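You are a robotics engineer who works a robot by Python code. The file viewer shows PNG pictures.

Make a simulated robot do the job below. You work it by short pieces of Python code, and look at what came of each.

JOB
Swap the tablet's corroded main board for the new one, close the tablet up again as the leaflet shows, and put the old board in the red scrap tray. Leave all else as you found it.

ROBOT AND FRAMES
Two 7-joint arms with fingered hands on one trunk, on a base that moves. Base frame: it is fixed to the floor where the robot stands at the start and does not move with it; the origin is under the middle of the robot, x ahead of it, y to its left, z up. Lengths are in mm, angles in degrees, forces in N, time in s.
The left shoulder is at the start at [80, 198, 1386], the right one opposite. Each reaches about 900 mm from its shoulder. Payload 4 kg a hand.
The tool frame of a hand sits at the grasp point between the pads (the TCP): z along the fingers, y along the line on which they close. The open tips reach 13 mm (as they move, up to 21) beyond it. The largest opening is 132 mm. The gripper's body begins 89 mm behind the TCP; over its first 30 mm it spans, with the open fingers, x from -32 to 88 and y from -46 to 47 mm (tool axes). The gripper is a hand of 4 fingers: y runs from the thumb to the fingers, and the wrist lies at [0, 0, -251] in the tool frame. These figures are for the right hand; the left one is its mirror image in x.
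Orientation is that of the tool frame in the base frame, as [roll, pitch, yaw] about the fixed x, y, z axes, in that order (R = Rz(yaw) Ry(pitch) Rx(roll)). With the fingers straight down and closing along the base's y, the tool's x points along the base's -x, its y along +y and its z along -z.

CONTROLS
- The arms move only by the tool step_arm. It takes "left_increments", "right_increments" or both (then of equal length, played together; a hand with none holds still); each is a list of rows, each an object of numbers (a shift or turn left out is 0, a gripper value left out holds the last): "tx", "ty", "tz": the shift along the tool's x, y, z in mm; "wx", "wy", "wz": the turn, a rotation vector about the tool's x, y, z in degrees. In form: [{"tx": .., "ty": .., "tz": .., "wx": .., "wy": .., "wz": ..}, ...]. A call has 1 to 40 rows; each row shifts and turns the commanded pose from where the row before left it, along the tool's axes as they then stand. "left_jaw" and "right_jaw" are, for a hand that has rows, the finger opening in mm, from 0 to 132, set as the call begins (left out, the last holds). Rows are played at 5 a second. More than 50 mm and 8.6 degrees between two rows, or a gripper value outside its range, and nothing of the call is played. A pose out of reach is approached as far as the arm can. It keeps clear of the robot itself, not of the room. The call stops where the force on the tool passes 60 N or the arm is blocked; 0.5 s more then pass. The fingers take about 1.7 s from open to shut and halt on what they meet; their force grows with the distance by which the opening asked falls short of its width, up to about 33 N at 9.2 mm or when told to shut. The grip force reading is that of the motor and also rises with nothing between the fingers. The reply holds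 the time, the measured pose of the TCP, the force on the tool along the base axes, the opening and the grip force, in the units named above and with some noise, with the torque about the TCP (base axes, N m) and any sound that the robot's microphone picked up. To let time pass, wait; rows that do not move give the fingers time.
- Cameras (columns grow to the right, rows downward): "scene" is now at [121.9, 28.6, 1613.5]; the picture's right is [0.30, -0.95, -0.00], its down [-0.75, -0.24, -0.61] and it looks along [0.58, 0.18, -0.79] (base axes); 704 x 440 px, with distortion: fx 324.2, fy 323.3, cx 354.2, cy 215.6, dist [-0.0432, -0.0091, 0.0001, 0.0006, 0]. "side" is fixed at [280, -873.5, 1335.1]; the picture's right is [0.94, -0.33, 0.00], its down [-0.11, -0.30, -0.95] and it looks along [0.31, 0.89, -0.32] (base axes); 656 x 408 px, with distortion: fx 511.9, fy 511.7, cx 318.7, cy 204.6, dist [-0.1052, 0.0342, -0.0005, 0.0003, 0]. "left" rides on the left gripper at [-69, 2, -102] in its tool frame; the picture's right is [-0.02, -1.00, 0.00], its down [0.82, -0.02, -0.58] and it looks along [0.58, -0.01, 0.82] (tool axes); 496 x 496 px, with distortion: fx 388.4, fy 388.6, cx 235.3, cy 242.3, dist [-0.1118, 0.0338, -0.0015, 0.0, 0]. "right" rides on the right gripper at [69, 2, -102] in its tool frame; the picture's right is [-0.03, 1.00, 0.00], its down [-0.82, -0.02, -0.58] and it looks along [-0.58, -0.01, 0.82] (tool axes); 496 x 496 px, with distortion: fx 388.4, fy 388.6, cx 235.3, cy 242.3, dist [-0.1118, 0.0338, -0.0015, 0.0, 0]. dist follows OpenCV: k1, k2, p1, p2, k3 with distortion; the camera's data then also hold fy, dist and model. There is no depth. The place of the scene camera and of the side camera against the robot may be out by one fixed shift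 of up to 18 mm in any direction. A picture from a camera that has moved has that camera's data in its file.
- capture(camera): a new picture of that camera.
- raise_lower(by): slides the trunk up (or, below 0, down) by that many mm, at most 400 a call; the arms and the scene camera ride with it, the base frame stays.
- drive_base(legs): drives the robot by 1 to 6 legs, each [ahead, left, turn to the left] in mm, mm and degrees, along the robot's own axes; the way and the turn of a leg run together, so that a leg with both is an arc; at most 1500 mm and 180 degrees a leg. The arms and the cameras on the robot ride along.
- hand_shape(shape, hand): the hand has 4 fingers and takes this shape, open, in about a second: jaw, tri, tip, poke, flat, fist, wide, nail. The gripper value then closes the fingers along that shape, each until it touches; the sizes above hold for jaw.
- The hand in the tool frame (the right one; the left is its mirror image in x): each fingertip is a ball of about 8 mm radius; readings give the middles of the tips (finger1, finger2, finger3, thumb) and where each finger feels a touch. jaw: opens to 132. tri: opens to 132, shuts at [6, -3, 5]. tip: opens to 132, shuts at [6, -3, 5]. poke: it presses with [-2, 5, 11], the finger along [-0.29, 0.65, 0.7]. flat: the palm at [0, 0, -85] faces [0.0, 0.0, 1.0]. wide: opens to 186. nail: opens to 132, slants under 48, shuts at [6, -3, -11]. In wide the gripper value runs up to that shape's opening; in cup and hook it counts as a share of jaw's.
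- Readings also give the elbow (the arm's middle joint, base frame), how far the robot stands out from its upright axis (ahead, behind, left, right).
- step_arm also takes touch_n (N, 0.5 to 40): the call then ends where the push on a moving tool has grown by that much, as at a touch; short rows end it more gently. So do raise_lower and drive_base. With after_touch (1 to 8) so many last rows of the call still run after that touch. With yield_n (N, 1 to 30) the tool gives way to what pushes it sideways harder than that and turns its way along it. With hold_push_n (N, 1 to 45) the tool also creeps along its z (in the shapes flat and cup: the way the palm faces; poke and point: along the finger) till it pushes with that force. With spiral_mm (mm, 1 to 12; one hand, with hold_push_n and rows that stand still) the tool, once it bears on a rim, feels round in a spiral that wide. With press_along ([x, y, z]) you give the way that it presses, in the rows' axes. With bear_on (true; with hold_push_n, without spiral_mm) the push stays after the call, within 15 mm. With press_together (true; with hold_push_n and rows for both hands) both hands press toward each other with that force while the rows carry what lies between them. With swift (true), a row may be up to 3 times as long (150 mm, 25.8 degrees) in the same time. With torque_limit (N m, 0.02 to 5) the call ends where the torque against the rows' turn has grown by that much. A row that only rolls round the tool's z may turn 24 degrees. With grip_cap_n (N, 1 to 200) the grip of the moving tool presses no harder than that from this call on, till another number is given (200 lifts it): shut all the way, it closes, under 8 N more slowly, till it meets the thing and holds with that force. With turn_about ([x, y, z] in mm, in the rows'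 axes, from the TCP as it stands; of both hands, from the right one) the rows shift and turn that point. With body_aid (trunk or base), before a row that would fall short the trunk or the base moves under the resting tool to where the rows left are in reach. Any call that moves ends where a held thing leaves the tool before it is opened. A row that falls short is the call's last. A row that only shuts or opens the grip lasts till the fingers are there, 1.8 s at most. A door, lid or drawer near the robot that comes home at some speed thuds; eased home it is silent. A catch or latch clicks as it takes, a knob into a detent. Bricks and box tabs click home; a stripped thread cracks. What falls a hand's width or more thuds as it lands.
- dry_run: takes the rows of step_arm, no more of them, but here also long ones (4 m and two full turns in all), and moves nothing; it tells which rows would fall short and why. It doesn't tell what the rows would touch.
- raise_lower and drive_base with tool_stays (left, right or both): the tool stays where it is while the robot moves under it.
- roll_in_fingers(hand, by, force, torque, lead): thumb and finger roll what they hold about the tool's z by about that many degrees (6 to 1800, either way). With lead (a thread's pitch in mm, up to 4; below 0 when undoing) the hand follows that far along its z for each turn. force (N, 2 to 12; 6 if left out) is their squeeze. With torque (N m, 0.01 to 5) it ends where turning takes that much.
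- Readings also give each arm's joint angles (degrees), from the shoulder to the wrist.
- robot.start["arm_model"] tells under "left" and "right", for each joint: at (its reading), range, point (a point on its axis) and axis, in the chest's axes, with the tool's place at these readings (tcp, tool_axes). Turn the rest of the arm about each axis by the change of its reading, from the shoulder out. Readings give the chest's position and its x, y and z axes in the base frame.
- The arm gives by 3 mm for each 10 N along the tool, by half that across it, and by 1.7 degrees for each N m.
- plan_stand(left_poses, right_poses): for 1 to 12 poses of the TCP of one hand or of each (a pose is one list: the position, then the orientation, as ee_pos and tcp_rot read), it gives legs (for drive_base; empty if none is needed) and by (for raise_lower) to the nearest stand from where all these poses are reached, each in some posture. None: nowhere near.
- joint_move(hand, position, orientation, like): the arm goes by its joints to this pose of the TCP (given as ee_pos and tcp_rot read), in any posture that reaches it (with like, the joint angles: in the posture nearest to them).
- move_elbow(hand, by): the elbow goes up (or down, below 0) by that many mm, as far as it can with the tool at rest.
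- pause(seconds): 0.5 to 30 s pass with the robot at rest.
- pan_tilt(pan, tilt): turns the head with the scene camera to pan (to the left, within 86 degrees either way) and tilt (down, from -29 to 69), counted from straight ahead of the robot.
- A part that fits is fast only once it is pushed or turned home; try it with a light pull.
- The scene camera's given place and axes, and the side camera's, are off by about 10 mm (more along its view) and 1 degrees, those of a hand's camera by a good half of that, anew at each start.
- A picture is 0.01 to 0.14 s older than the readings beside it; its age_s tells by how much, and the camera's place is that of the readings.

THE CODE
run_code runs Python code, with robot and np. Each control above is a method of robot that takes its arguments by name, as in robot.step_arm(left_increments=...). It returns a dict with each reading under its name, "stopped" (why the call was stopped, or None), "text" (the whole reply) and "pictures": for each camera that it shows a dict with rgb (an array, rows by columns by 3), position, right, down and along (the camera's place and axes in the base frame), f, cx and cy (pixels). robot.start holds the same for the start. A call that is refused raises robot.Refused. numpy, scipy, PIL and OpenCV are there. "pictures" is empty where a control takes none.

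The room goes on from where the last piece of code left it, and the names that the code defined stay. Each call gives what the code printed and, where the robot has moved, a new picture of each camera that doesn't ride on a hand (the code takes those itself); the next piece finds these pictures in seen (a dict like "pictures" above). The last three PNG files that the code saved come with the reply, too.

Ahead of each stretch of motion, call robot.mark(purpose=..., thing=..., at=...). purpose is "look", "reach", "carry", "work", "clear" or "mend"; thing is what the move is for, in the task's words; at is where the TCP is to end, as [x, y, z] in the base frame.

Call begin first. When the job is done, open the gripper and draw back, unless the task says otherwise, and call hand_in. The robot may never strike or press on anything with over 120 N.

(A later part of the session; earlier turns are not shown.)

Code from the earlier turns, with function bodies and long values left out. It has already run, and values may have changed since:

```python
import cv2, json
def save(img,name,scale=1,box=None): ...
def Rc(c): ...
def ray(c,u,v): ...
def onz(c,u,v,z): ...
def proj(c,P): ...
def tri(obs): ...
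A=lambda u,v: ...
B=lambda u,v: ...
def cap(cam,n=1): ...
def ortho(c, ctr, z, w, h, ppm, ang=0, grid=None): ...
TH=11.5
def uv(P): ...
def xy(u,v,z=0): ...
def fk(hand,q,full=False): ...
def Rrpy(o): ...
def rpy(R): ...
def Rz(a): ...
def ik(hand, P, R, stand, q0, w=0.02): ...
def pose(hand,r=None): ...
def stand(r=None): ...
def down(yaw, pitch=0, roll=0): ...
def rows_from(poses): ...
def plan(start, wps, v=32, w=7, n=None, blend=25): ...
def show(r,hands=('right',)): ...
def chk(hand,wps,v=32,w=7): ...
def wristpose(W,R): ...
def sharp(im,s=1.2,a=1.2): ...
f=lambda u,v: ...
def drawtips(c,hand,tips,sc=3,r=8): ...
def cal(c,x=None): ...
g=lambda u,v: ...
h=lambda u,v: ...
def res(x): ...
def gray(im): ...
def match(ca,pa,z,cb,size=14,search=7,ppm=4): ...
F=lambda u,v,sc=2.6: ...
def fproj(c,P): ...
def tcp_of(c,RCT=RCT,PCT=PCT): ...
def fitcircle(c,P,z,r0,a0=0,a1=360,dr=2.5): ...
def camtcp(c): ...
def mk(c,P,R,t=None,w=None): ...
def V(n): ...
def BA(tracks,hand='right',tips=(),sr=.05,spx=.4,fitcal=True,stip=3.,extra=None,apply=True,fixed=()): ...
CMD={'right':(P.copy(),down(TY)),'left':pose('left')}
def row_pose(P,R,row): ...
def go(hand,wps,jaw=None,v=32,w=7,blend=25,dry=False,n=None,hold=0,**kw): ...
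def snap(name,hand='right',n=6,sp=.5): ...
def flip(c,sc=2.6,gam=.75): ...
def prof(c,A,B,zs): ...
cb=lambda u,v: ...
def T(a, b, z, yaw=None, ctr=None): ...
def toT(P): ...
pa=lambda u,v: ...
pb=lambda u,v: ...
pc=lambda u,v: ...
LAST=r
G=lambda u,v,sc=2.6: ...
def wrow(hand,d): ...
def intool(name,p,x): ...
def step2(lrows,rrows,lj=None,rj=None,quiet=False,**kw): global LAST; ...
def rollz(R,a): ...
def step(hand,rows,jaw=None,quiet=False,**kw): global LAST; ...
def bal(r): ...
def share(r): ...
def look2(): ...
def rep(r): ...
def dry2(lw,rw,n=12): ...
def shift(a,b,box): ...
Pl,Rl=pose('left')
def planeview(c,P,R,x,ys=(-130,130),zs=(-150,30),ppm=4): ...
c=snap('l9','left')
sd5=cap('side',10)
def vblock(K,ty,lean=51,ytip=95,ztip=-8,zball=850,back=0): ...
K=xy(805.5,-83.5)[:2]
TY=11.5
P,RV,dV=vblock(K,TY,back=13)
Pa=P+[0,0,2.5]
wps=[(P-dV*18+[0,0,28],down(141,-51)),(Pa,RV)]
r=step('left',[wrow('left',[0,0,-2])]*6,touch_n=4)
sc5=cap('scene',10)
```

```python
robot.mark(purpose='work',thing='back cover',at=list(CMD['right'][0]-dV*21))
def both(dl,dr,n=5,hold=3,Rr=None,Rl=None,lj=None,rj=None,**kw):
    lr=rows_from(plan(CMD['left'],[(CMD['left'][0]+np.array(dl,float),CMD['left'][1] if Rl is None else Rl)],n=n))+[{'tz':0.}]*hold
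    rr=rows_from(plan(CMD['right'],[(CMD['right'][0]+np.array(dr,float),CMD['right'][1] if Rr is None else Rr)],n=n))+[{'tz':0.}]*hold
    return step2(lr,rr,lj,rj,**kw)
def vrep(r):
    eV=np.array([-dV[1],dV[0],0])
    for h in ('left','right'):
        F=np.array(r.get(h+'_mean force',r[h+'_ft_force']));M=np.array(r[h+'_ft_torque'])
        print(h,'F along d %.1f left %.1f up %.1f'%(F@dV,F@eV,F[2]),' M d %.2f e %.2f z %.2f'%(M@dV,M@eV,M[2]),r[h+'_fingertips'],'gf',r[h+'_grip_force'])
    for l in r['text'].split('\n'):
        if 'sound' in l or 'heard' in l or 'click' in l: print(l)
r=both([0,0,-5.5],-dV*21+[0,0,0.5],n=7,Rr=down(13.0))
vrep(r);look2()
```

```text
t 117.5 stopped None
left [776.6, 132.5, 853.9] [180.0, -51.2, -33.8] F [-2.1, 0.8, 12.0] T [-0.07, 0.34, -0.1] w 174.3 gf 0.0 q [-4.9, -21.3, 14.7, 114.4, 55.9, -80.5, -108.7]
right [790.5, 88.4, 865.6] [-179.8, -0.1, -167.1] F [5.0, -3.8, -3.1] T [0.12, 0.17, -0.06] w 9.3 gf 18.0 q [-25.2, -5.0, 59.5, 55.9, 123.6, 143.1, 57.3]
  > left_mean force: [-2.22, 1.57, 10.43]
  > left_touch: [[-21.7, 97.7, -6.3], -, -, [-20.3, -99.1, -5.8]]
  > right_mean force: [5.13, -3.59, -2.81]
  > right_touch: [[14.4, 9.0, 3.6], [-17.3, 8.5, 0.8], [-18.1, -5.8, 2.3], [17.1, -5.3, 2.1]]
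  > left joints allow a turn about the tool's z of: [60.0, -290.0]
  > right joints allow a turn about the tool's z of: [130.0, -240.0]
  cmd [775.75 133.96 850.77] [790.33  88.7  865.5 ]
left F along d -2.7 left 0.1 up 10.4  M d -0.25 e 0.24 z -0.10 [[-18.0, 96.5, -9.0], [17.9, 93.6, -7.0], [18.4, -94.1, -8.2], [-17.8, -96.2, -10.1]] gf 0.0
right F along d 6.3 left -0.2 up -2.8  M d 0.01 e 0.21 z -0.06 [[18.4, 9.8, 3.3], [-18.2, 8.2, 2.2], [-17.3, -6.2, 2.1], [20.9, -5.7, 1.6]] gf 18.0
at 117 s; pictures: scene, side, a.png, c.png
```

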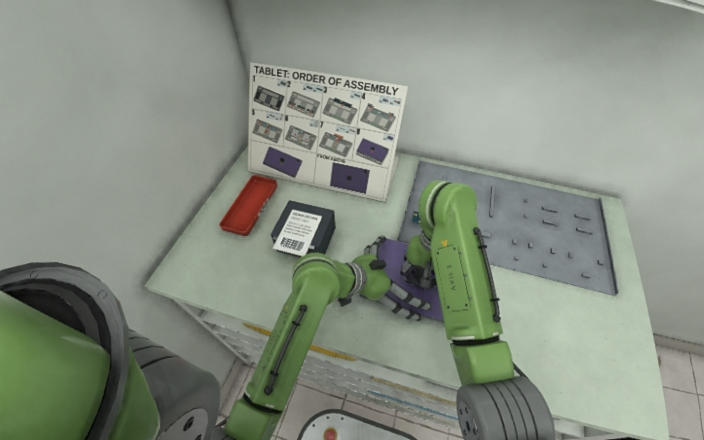

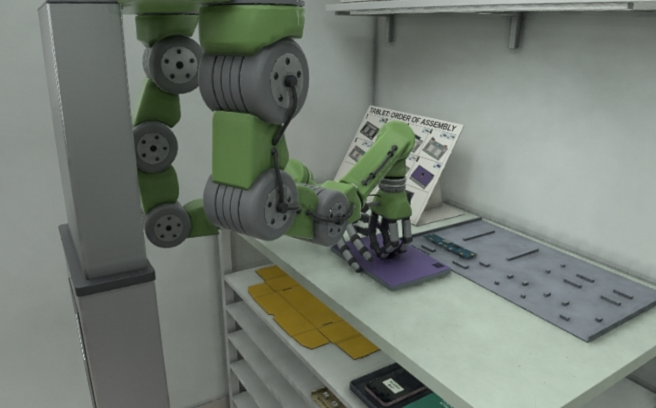

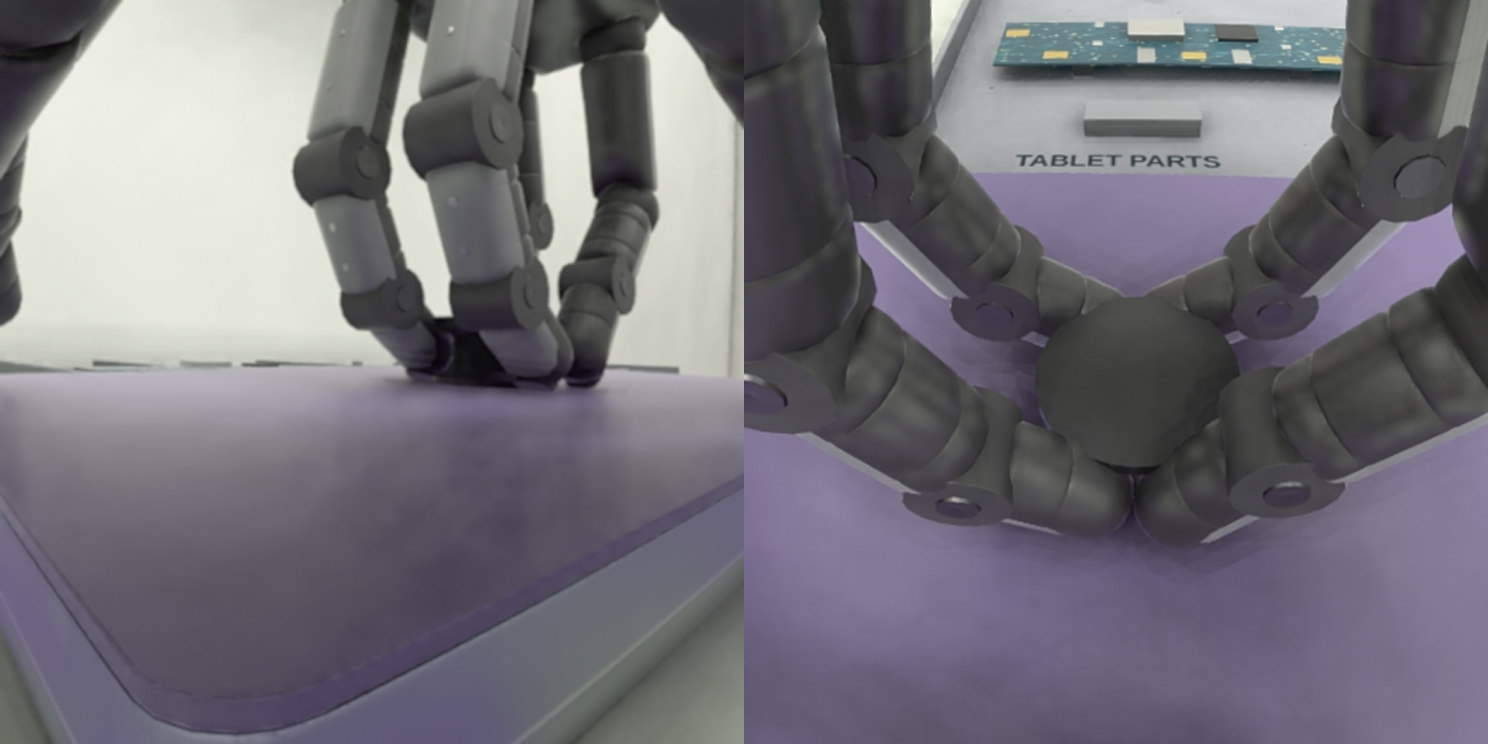

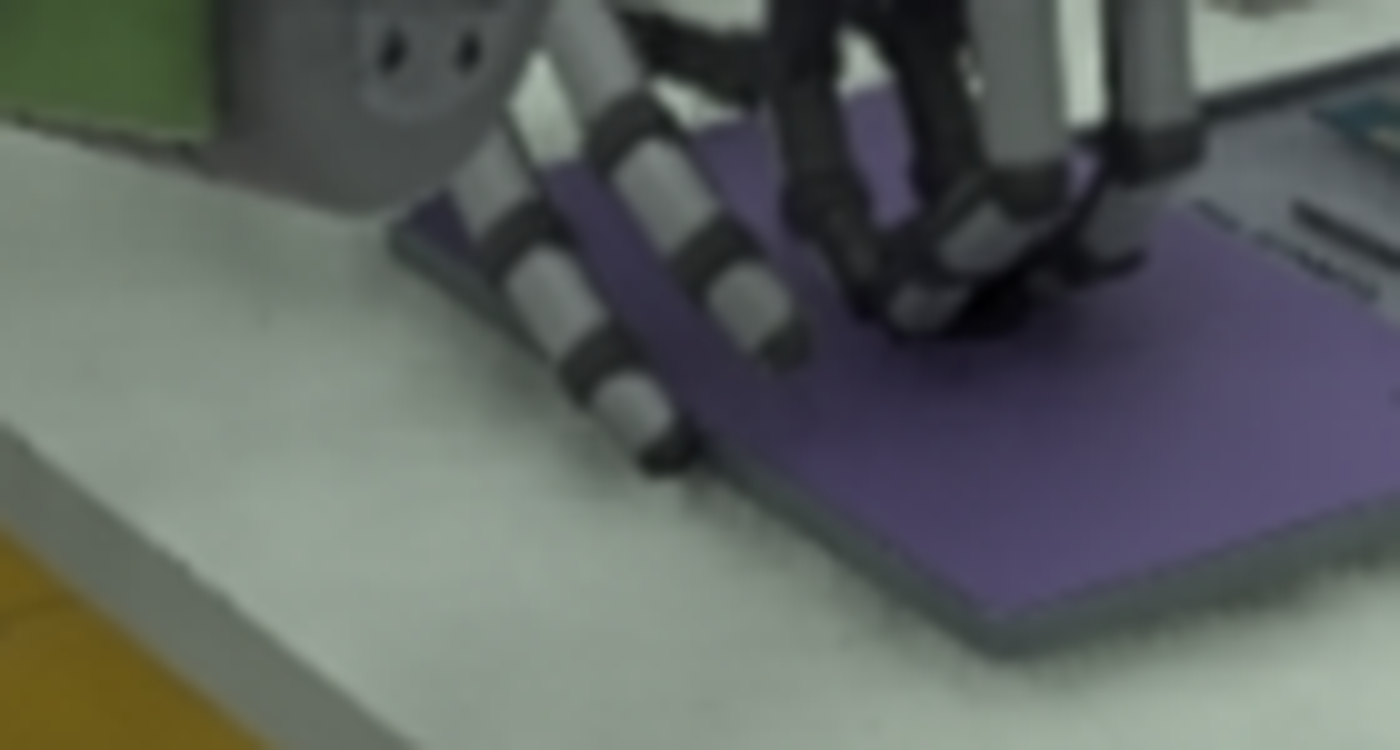

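```python
r1=plan(CMD['right'],[(CMD['right'][0]+[0,0,4.5],down(13))],n=3)
r2=plan(r1[-1],[(r1[-1][0]-dV*9+[0,0,1],down(13))],n=5)
lr=[{'tz':0.}]*3+rows_from(plan(CMD['left'],[(CMD['left'][0]+[0,0,-2]+dV*2,RV)],n=5))
r=step2(lr,rows_from(r1)+rows_from(r2)+[{'tz':0.}]*3)
vrep(r);look2()
```

```text
t 120.2 stopped None
left [774.3, 132.9, 854.2] [-180.0, -50.8, -34.1] F [-11.7, 6.4, 18.6] T [0.03, 0.5, -0.21] w 174.9 gf 0.0 q [-4.7, -21.3, 14.8, 114.5, 56.2, -81.3, -108.6]
right [786.0, 92.0, 870.6] [-179.0, 0.6, -167.2] F [16.9, -8.7, -5.1] T [-0.17, -0.13, -0.1] w 9.3 gf 18.4 q [-26.4, -5.8, 60.6, 56.2, 121.8, 143.9, 57.6]
  > left_mean force: [-12.0, 5.49, 18.76]
  > left_touch: [[-18.7, 96.9, -6.3], -, -, [-19.3, -96.3, -6.3]]
  > right_mean force: [16.59, -9.12, -5.63]
  > right_touch: [[14.3, 9.4, 1.1], [-16.5, 9.3, -0.7], [-18.7, -6.3, 3.3], [17.1, -5.4, 2.7]]
  > left joints allow a turn about the tool's z of: [60.0, -290.0]
  > right joints allow a turn about the tool's z of: [130.0, -240.0]
  cmd [777.42 132.86 848.77] [782.83  93.66 871.  ]
left F along d -13.0 left -2.0 up 18.8  M d -0.25 e 0.43 z -0.21 [[-17.5, 97.7, -9.4], [17.9, 93.6, -7.0], [18.4, -94.1, -8.2], [-18.0, -95.7, -10.9]] gf 0.0
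right F along d 18.9 left 1.6 up -5.6  M d -0.07 e -0.20 z -0.10 [[17.6, 8.9, 3.2], [-18.2, 8.2, 2.2], [-17.1, -7.4, 2.0], [20.9, -5.7, 1.6]] gf 18.4
at 120 s; pictures: scene, side, a.png, c.png
```

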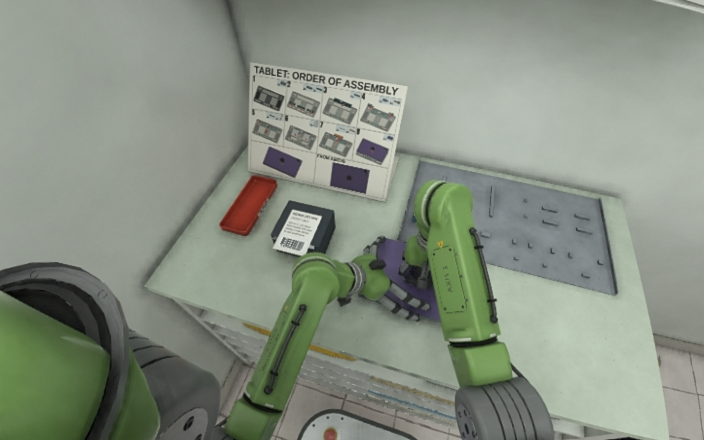

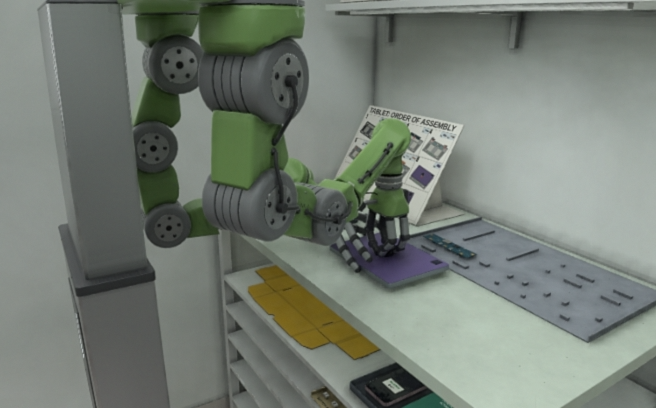

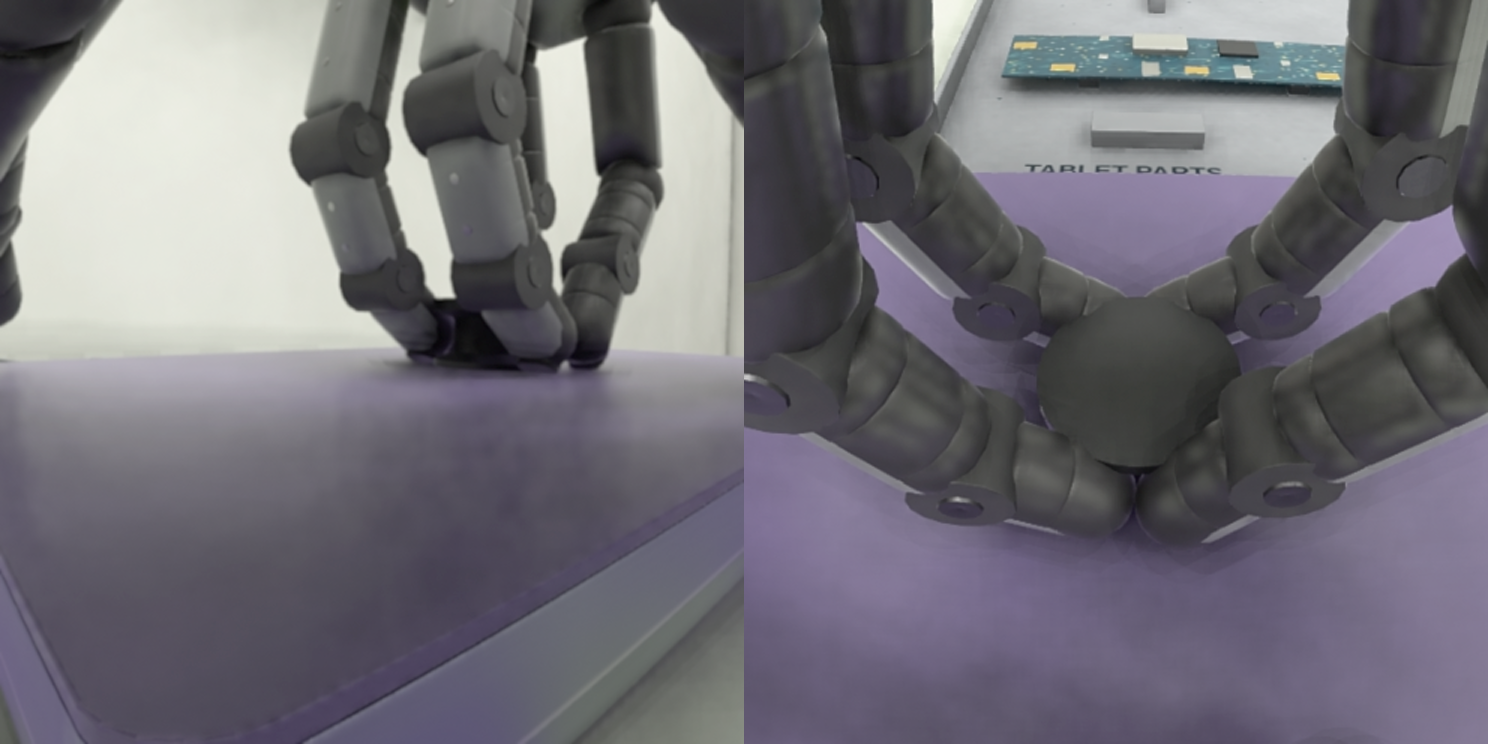

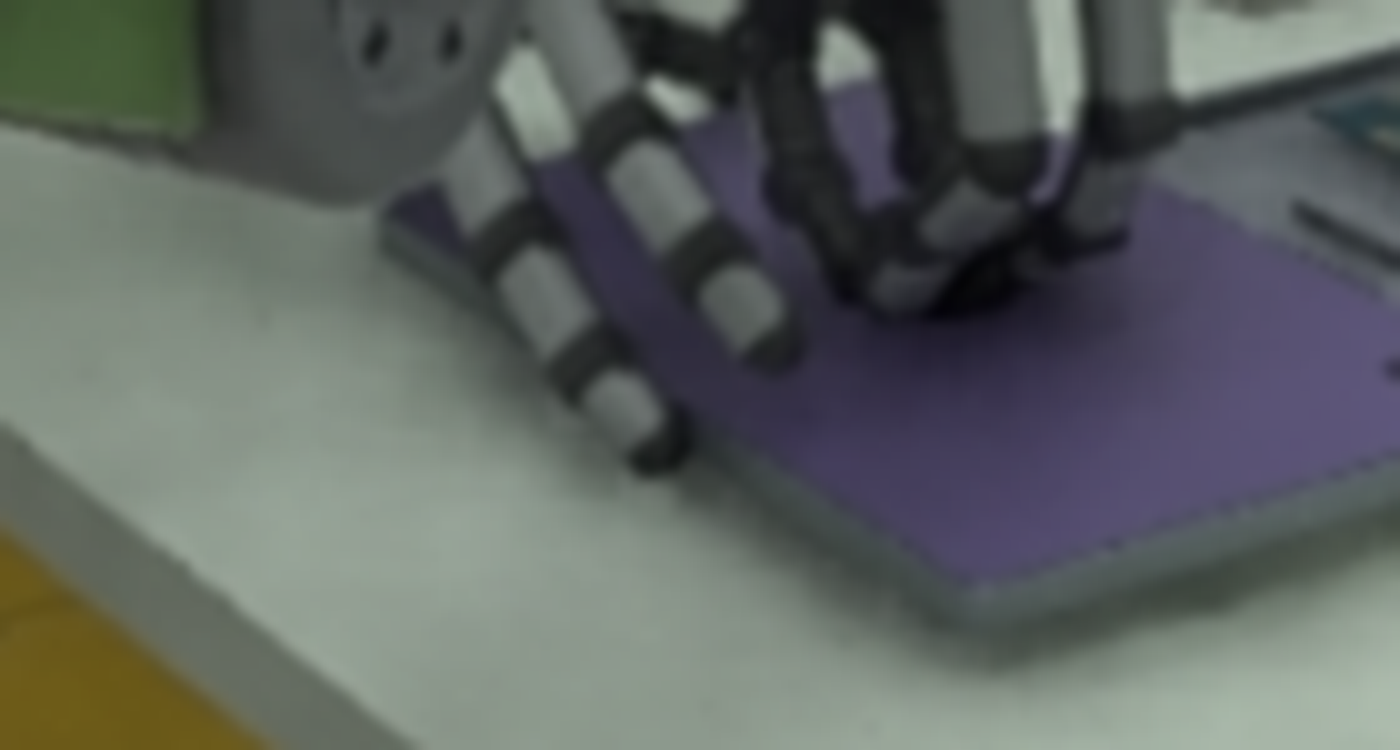

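```python
r1=plan(CMD['right'],[(CMD['right'][0]-dV*3,down(13))],n=3)
r2=plan(r1[-1],[(r1[-1][0]-dV*1+[0,0,6],down(13))],n=6)
lr=rows_from(plan(CMD['left'],[(CMD['left'][0]+[0,0,-2]+dV*2,RV)],n=9))
r=step2(lr,rows_from(r1)+rows_from(r2)+[{'tz':0.}]*3,lj=160)
vrep(r);look2();print(r['text'][:200], r['text'][-300:])
```

```text
t 122.7 stopped None
left [776.5, 134.1, 853.6] [-179.7, -51.3, -34.2] F [-14.6, 9.4, 16.7] T [-0.09, 0.21, -0.24] w 177.2 gf 5.1 q [-4.9, -21.2, 14.5, 114.2, 55.9, -80.1, -109.4]
right [781.6, 92.5, 873.5] [-178.9, 0.9, -167.2] F [12.7, -7.4, -12.6] T [-0.13, -0.33, -0.14] w 8.5 gf 18.4 q [-27.1, -6.7, 61.3, 56.8, 121.0, 144.6, 57.8]
  > left_mean force: [-14.96, 9.82, 16.61]
  > left_touch: [[-18.0, 98.5, -10.4], [13.8, 88.8, 4.0], [13.3, -86.7, 6.9], [-17.5, -99.7, -9.5]]
  > right_mean force: [13.6, -7.85, -13.86]
  > right_touch: [[15.1, 9.1, 0.7], [-17.2, 8.7, 0.3], [-18.4, -5.5, 2.8], [16.5, -6.8, 1.8]]
  > left joints allow a turn about the tool's z of: [60.0, -290.0]
  > right joints allow a turn about the tool's z of: [130.0, -240.0]
  cmd [779.09 131.75 846.77] [779.49  95.87 877.  ]
left F along d -17.9 left -0.1 up 16.6  M d -0.19 e 0.13 z -0.24 [[-18.3, 102.8, -13.0], [18.0, 82.6, -0.8], [17.8, -79.6, 0.7], [-17.7, -99.5, -12.2]] gf 5.1
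right F along d 15.7 left 1.0 up -13.9  M d 0.07 e -0.35 z -0.14 [[17.6, 8.9, 3.2], [-18.2, 6.8, 3.2], [-17.1, -7.4, 2.0], [20.9, -6.9, 2.7]] gf 18.4
time_s: 122.7
left_ee_pos: [776.5, 134.1, 853.6]
left_tcp_rot: [-179.7, -51.3, -34.2]
left_ft_force: [-14.6, 9.4, 16.7]
left_mean force: [-14.96, 9.82, 16.61]
left_ft_torque: [-0.09, 0.21, -0.24]
left f: [130.0, -240.0]
trunk travel left (down, up): [-691.0, 149.0]
robot x, y, heading: [319.0, 3.3, 11.5]
stands out: [554.0, 275.0, 275.0, 288.0]
chest position: [319.2, 4.2, 1280.8]
chest axes: [[0.9802, 0.198, -0.0011], [-0.198, 0.9802, -0.0006], [0.0009, 0.0008, 1.0]]
head pan, tilt: [17.4, 52.2]
at 123 s; pictures: scene, side, a.png, c.png
```

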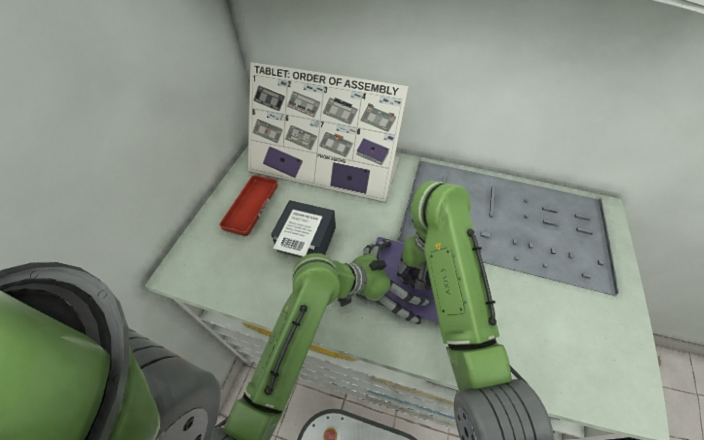

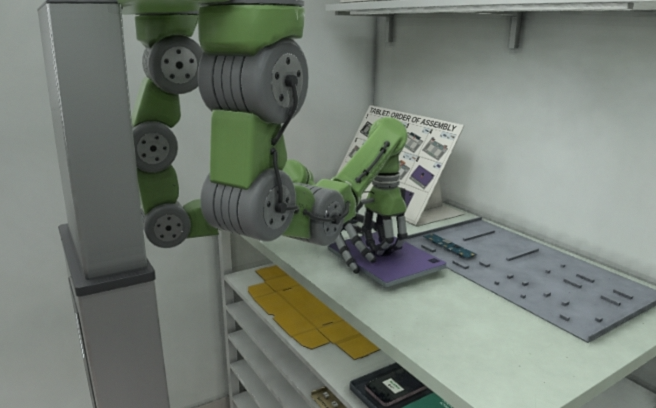

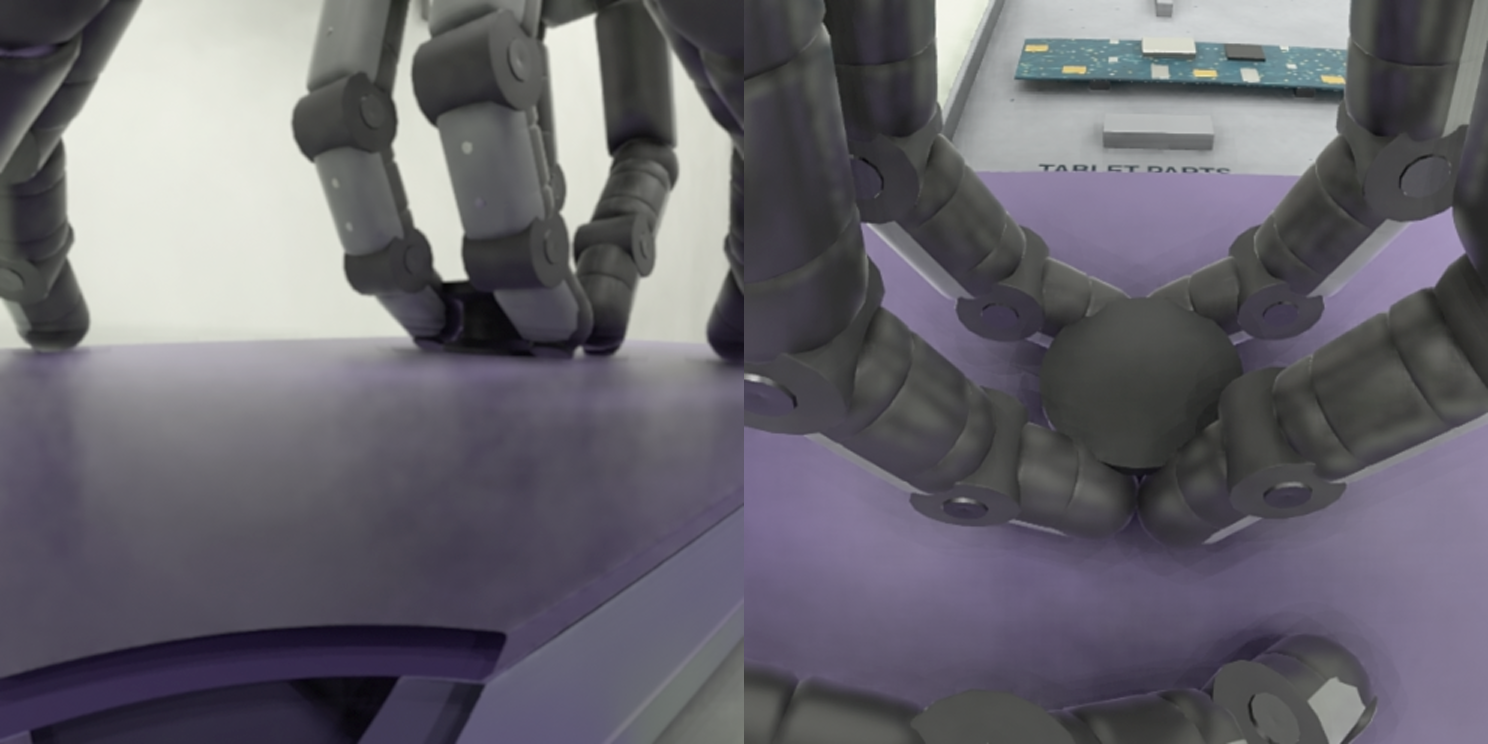

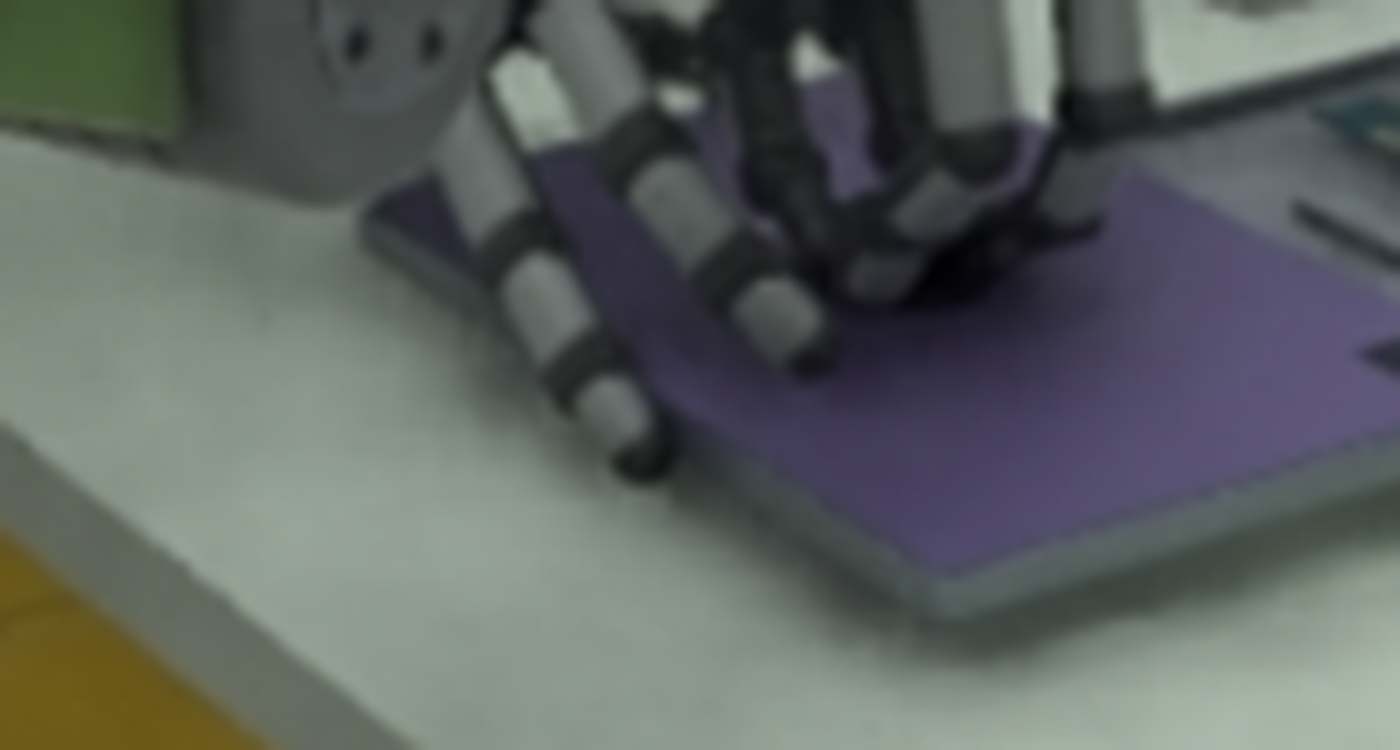

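```python
r=both([0,0,0],-dV*1.5+[0,0,-3.5],n=3,hold=3,lj=182)
vrep(r);look2()
```

```text
t 126.6 stopped None
left [771.5, 136.6, 853.2] [179.7, -50.8, -34.4] F [-3.5, 1.0, -1.0] T [0.02, -0.06, -0.14] w 179.4 gf 0.2 q [-3.9, -21.9, 14.9, 114.9, 57.2, -82.0, -109.4]
right [778.8, 96.0, 872.4] [-179.5, 0.2, -166.7] F [4.1, -1.1, -4.7] T [-0.06, -0.03, 0.03] w 8.6 gf 17.9 q [-27.4, -6.9, 61.4, 57.1, 121.6, 145.0, 57.6]
  > left_mean force: [-3.2, 1.42, -1.19]
  > left_touch: [[-15.9, 97.3, -12.2], -, -, [-14.2, -98.4, -11.5]]
  > right_mean force: [3.53, -1.18, -4.0]
  > right_touch: [[15.0, 7.8, 3.0], [-17.6, 8.0, 2.7], [-17.2, -6.2, 2.0], [17.2, -6.9, 2.5]]
  > left joints allow a turn about the tool's z of: [60.0, -290.0]
  > right joints allow a turn about the tool's z of: [130.0, -240.0]
  cmd [779.09 131.75 846.77] [778.24  96.7  873.5 ]
left F along d -3.5 left -0.6 up -1.2  M d 0.05 e -0.04 z -0.14 [[-18.3, 102.5, -12.5], [18.4, 86.8, -4.3], [17.5, -86.7, -4.3], [-18.6, -103.7, -14.8]] gf 0.2
right F along d 3.6 left 1.0 up -4.0  M d -0.03 e -0.06 z 0.03 [[17.6, 8.9, 3.2], [-18.3, 7.6, 2.7], [-17.1, -7.4, 2.0], [20.6, -5.7, 3.2]] gf 17.9
at 127 s; pictures: scene, side, a.png, c.png
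```

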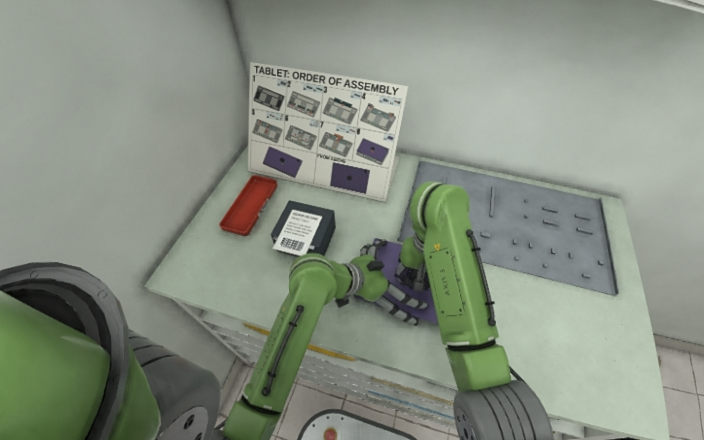

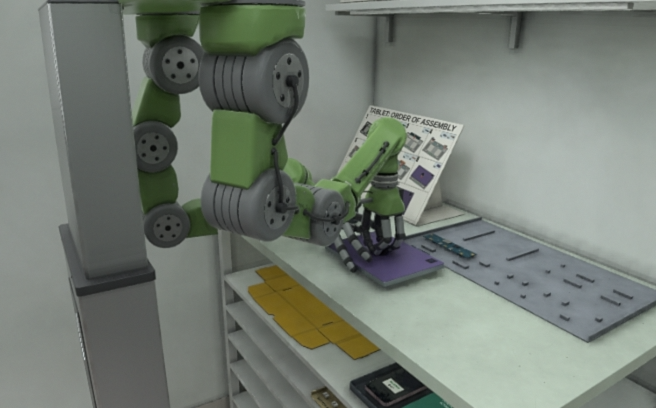

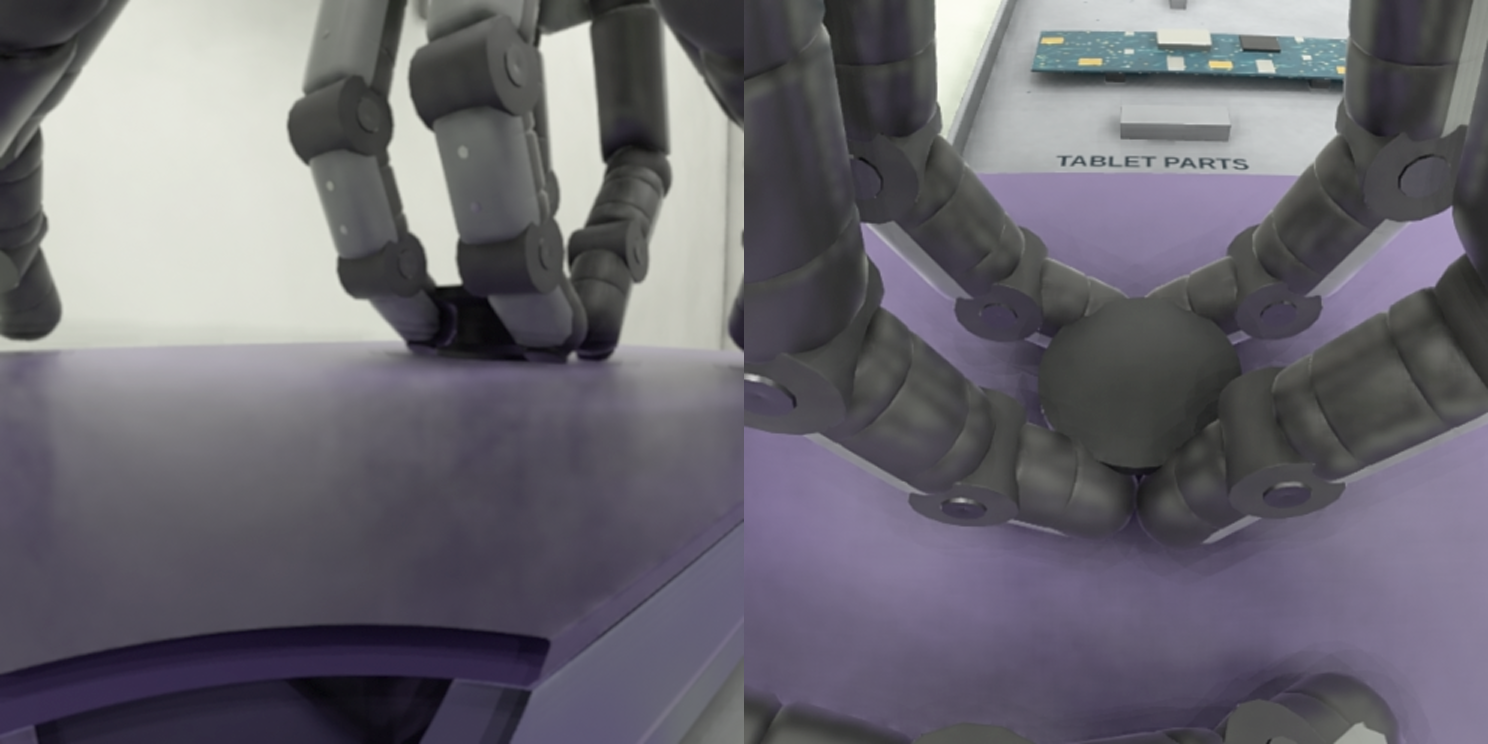

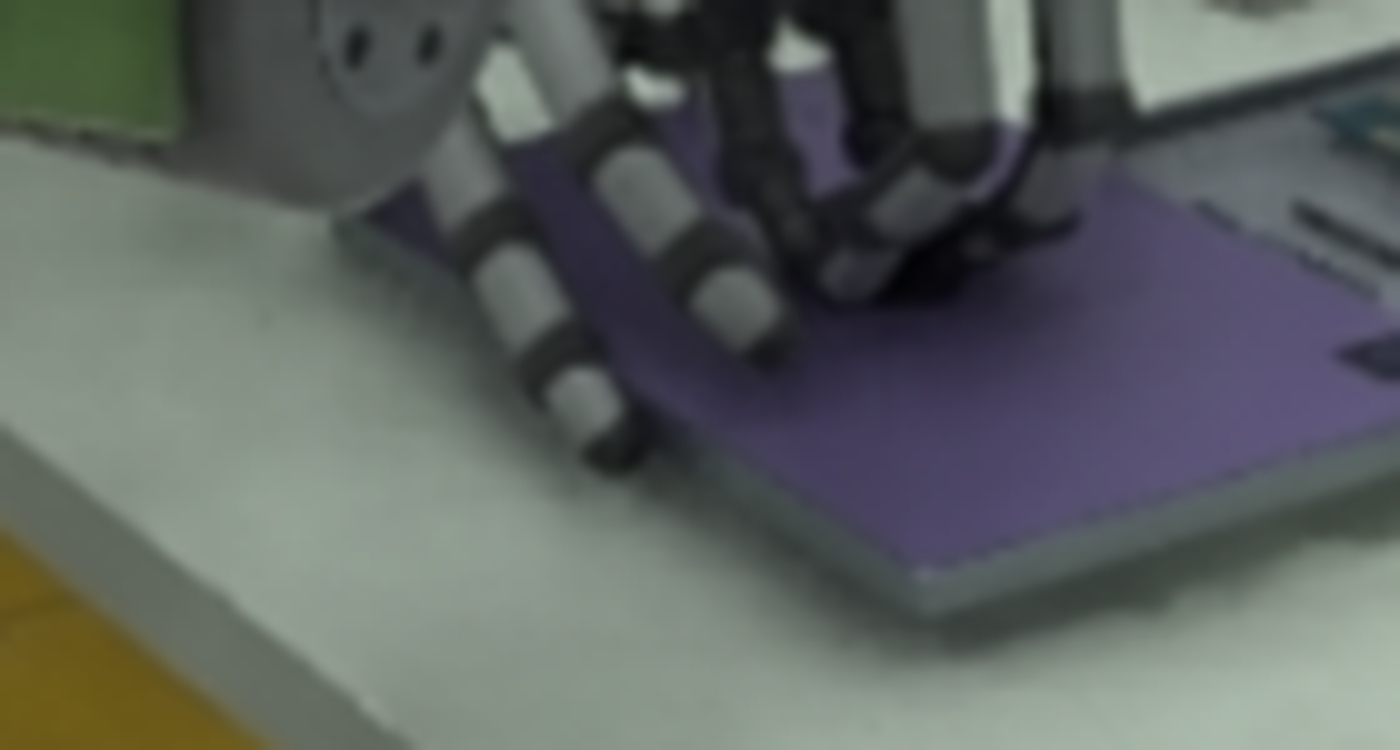

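```python
r=both([0,0,0.5],-dV*2+[0,0,-0.5],n=4,hold=4)
vrep(r);look2()
```

```text
t 128.7 stopped None
left [774.2, 132.8, 851.0] [-179.8, -50.5, -34.8] F [-12.7, 7.0, 13.7] T [0.09, 0.33, -0.36] w 179.3 gf 0.0 q [-4.9, -21.0, 14.8, 113.8, 56.2, -81.3, -109.2]
right [777.9, 96.0, 872.6] [-179.1, 0.8, -167.1] F [11.7, -7.7, -4.1] T [-0.15, -0.09, -0.12] w 8.6 gf 18.1 q [-27.5, -6.7, 61.1, 57.1, 121.2, 144.6, 58.2]
  > left_mean force: [-12.78, 7.74, 13.12]
  > left_touch: [[-19.1, 100.5, -12.5], -, -, [-18.8, -101.8, -12.2]]
  > right_mean force: [11.78, -6.75, -5.75]
  > right_touch: [[15.2, 7.7, 2.7], [-16.5, 8.3, 0.6], [-18.7, -5.4, 2.3], [17.3, -7.3, 3.0]]
  > left joints allow a turn about the tool's z of: [60.0, -290.0]
  > right joints allow a turn about the tool's z of: [130.0, -240.0]
  cmd [779.09 131.75 847.27] [776.57  97.8  873.  ]
left F along d -14.9 left -0.6 up 13.1  M d -0.11 e 0.32 z -0.36 [[-18.5, 104.9, -13.4], [17.3, 88.2, -3.5], [17.5, -86.7, -4.3], [-18.6, -101.6, -15.5]] gf 0.0
right F along d 13.5 left 0.9 up -5.8  M d -0.08 e -0.16 z -0.12 [[17.6, 8.9, 3.2], [-18.3, 7.6, 2.7], [-17.1, -7.4, 2.0], [20.6, -5.7, 3.2]] gf 18.1
at 129 s; pictures: scene, side, a.png, c.png
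```

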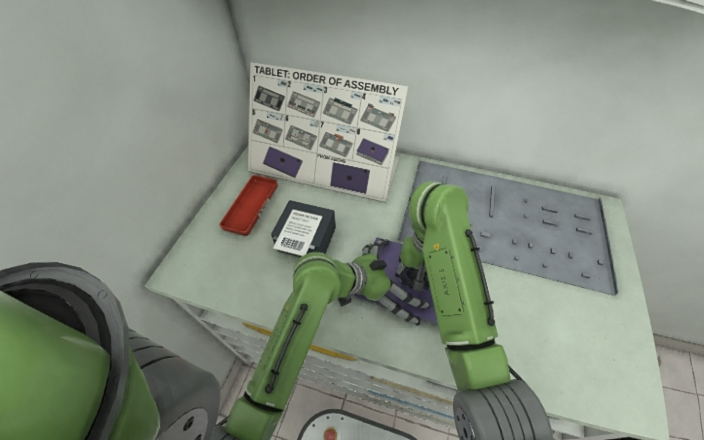

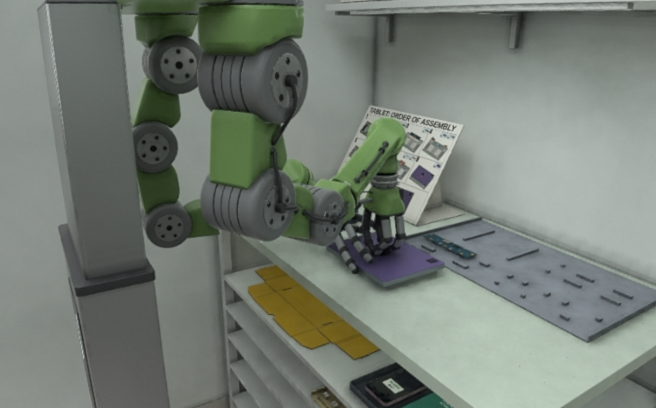

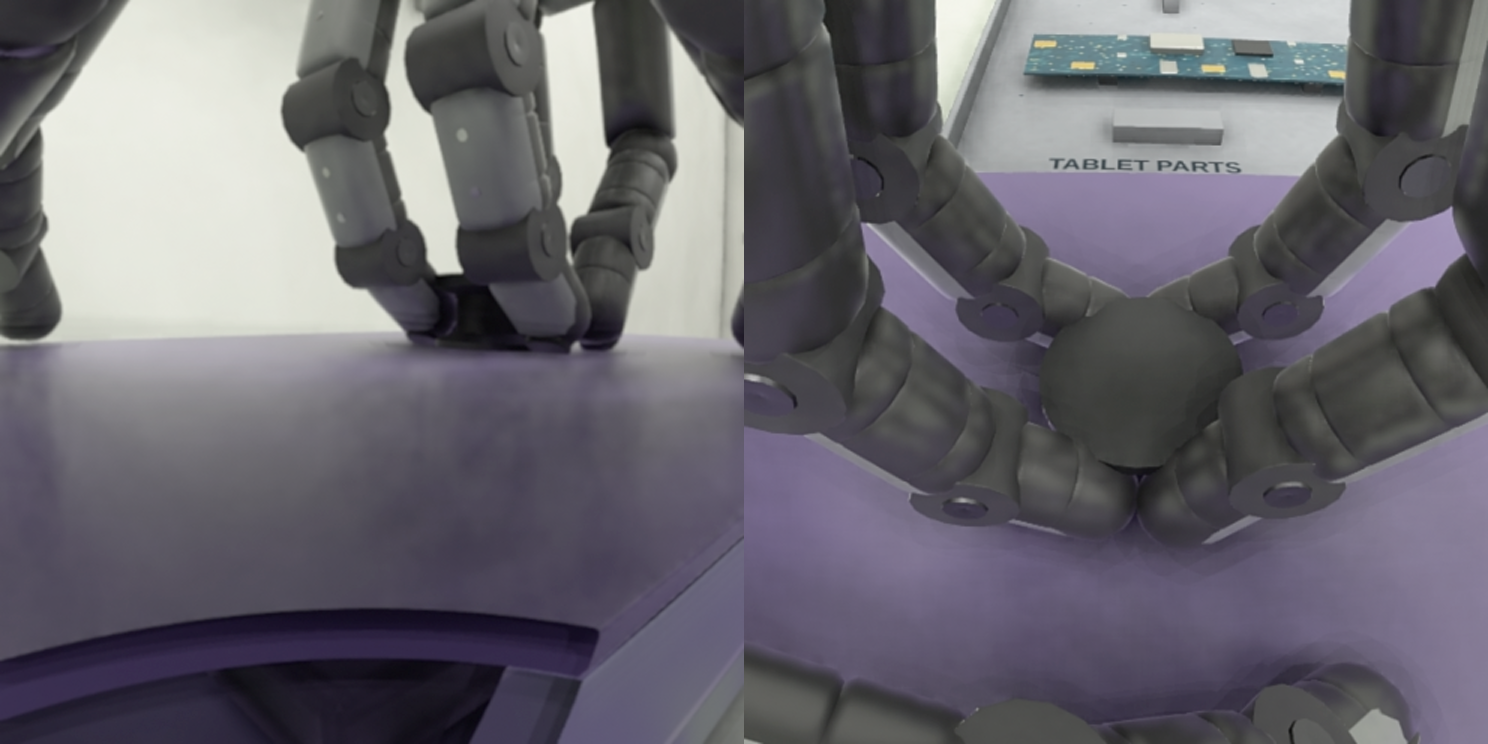

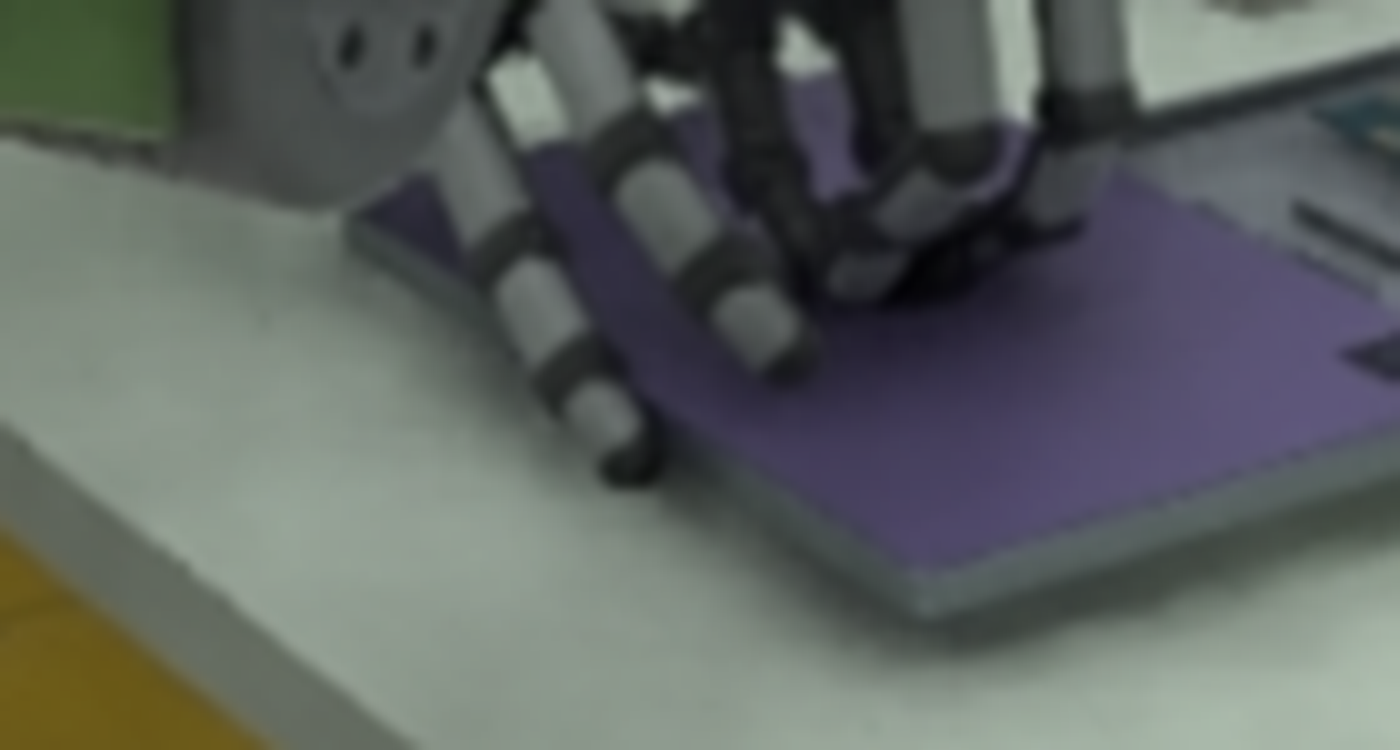

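```python
r=both([0,0,0],[0,0,-3.0],n=2,hold=1,lj=186,quiet=True)
r=both(dV*4+[0,0,-3],-dV*4,n=5,hold=3)
vrep(r);look2()
```

```text
t 132.9 stopped None
left [774.2, 133.4, 850.1] [-179.8, -50.4, -34.7] F [-23.8, 13.2, 19.9] T [0.1, 0.54, -0.53] w 185.9 gf 0.0 q [-5.1, -20.8, 14.9, 113.4, 55.9, -81.4, -108.8]
right [777.1, 96.1, 870.8] [-179.1, 1.1, -167.1] F [19.1, -10.9, -3.3] T [-0.09, -0.15, -0.12] w 8.6 gf 18.3 q [-27.7, -6.8, 60.5, 57.7, 121.5, 144.0, 58.8]
  > left_mean force: [-22.28, 13.28, 19.3]
  > left_touch: [[-19.1, 101.9, -13.4], -, -, [-19.2, -103.1, -11.8]]
  > right_mean force: [18.98, -11.37, -2.91]
  > right_touch: [[14.9, 7.4, 1.6], [-16.7, 7.0, -0.3], [-18.4, -7.4, 2.4], [17.2, -7.2, 3.1]]
  > left joints allow a turn about the tool's z of: [60.0, -290.0]
  > right joints allow a turn about the tool's z of: [130.0, -240.0]
  cmd [782.43 129.55 844.27] [773.24 100.01 870.  ]
left F along d -25.9 left -1.2 up 19.3  M d -0.21 e 0.51 z -0.53 [[-17.7, 104.5, -15.2], [18.0, 102.3, -11.4], [17.6, -102.2, -12.2], [-18.0, -102.8, -14.8]] gf 0.0
right F along d 22.1 left 1.0 up -2.9  M d 0.01 e -0.17 z -0.12 [[17.8, 7.9, 2.3], [-18.1, 7.2, 2.1], [-17.9, -8.2, 1.9], [20.2, -7.2, 3.0]] gf 18.3
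at 133 s; pictures: scene, side, a.png, c.png
```

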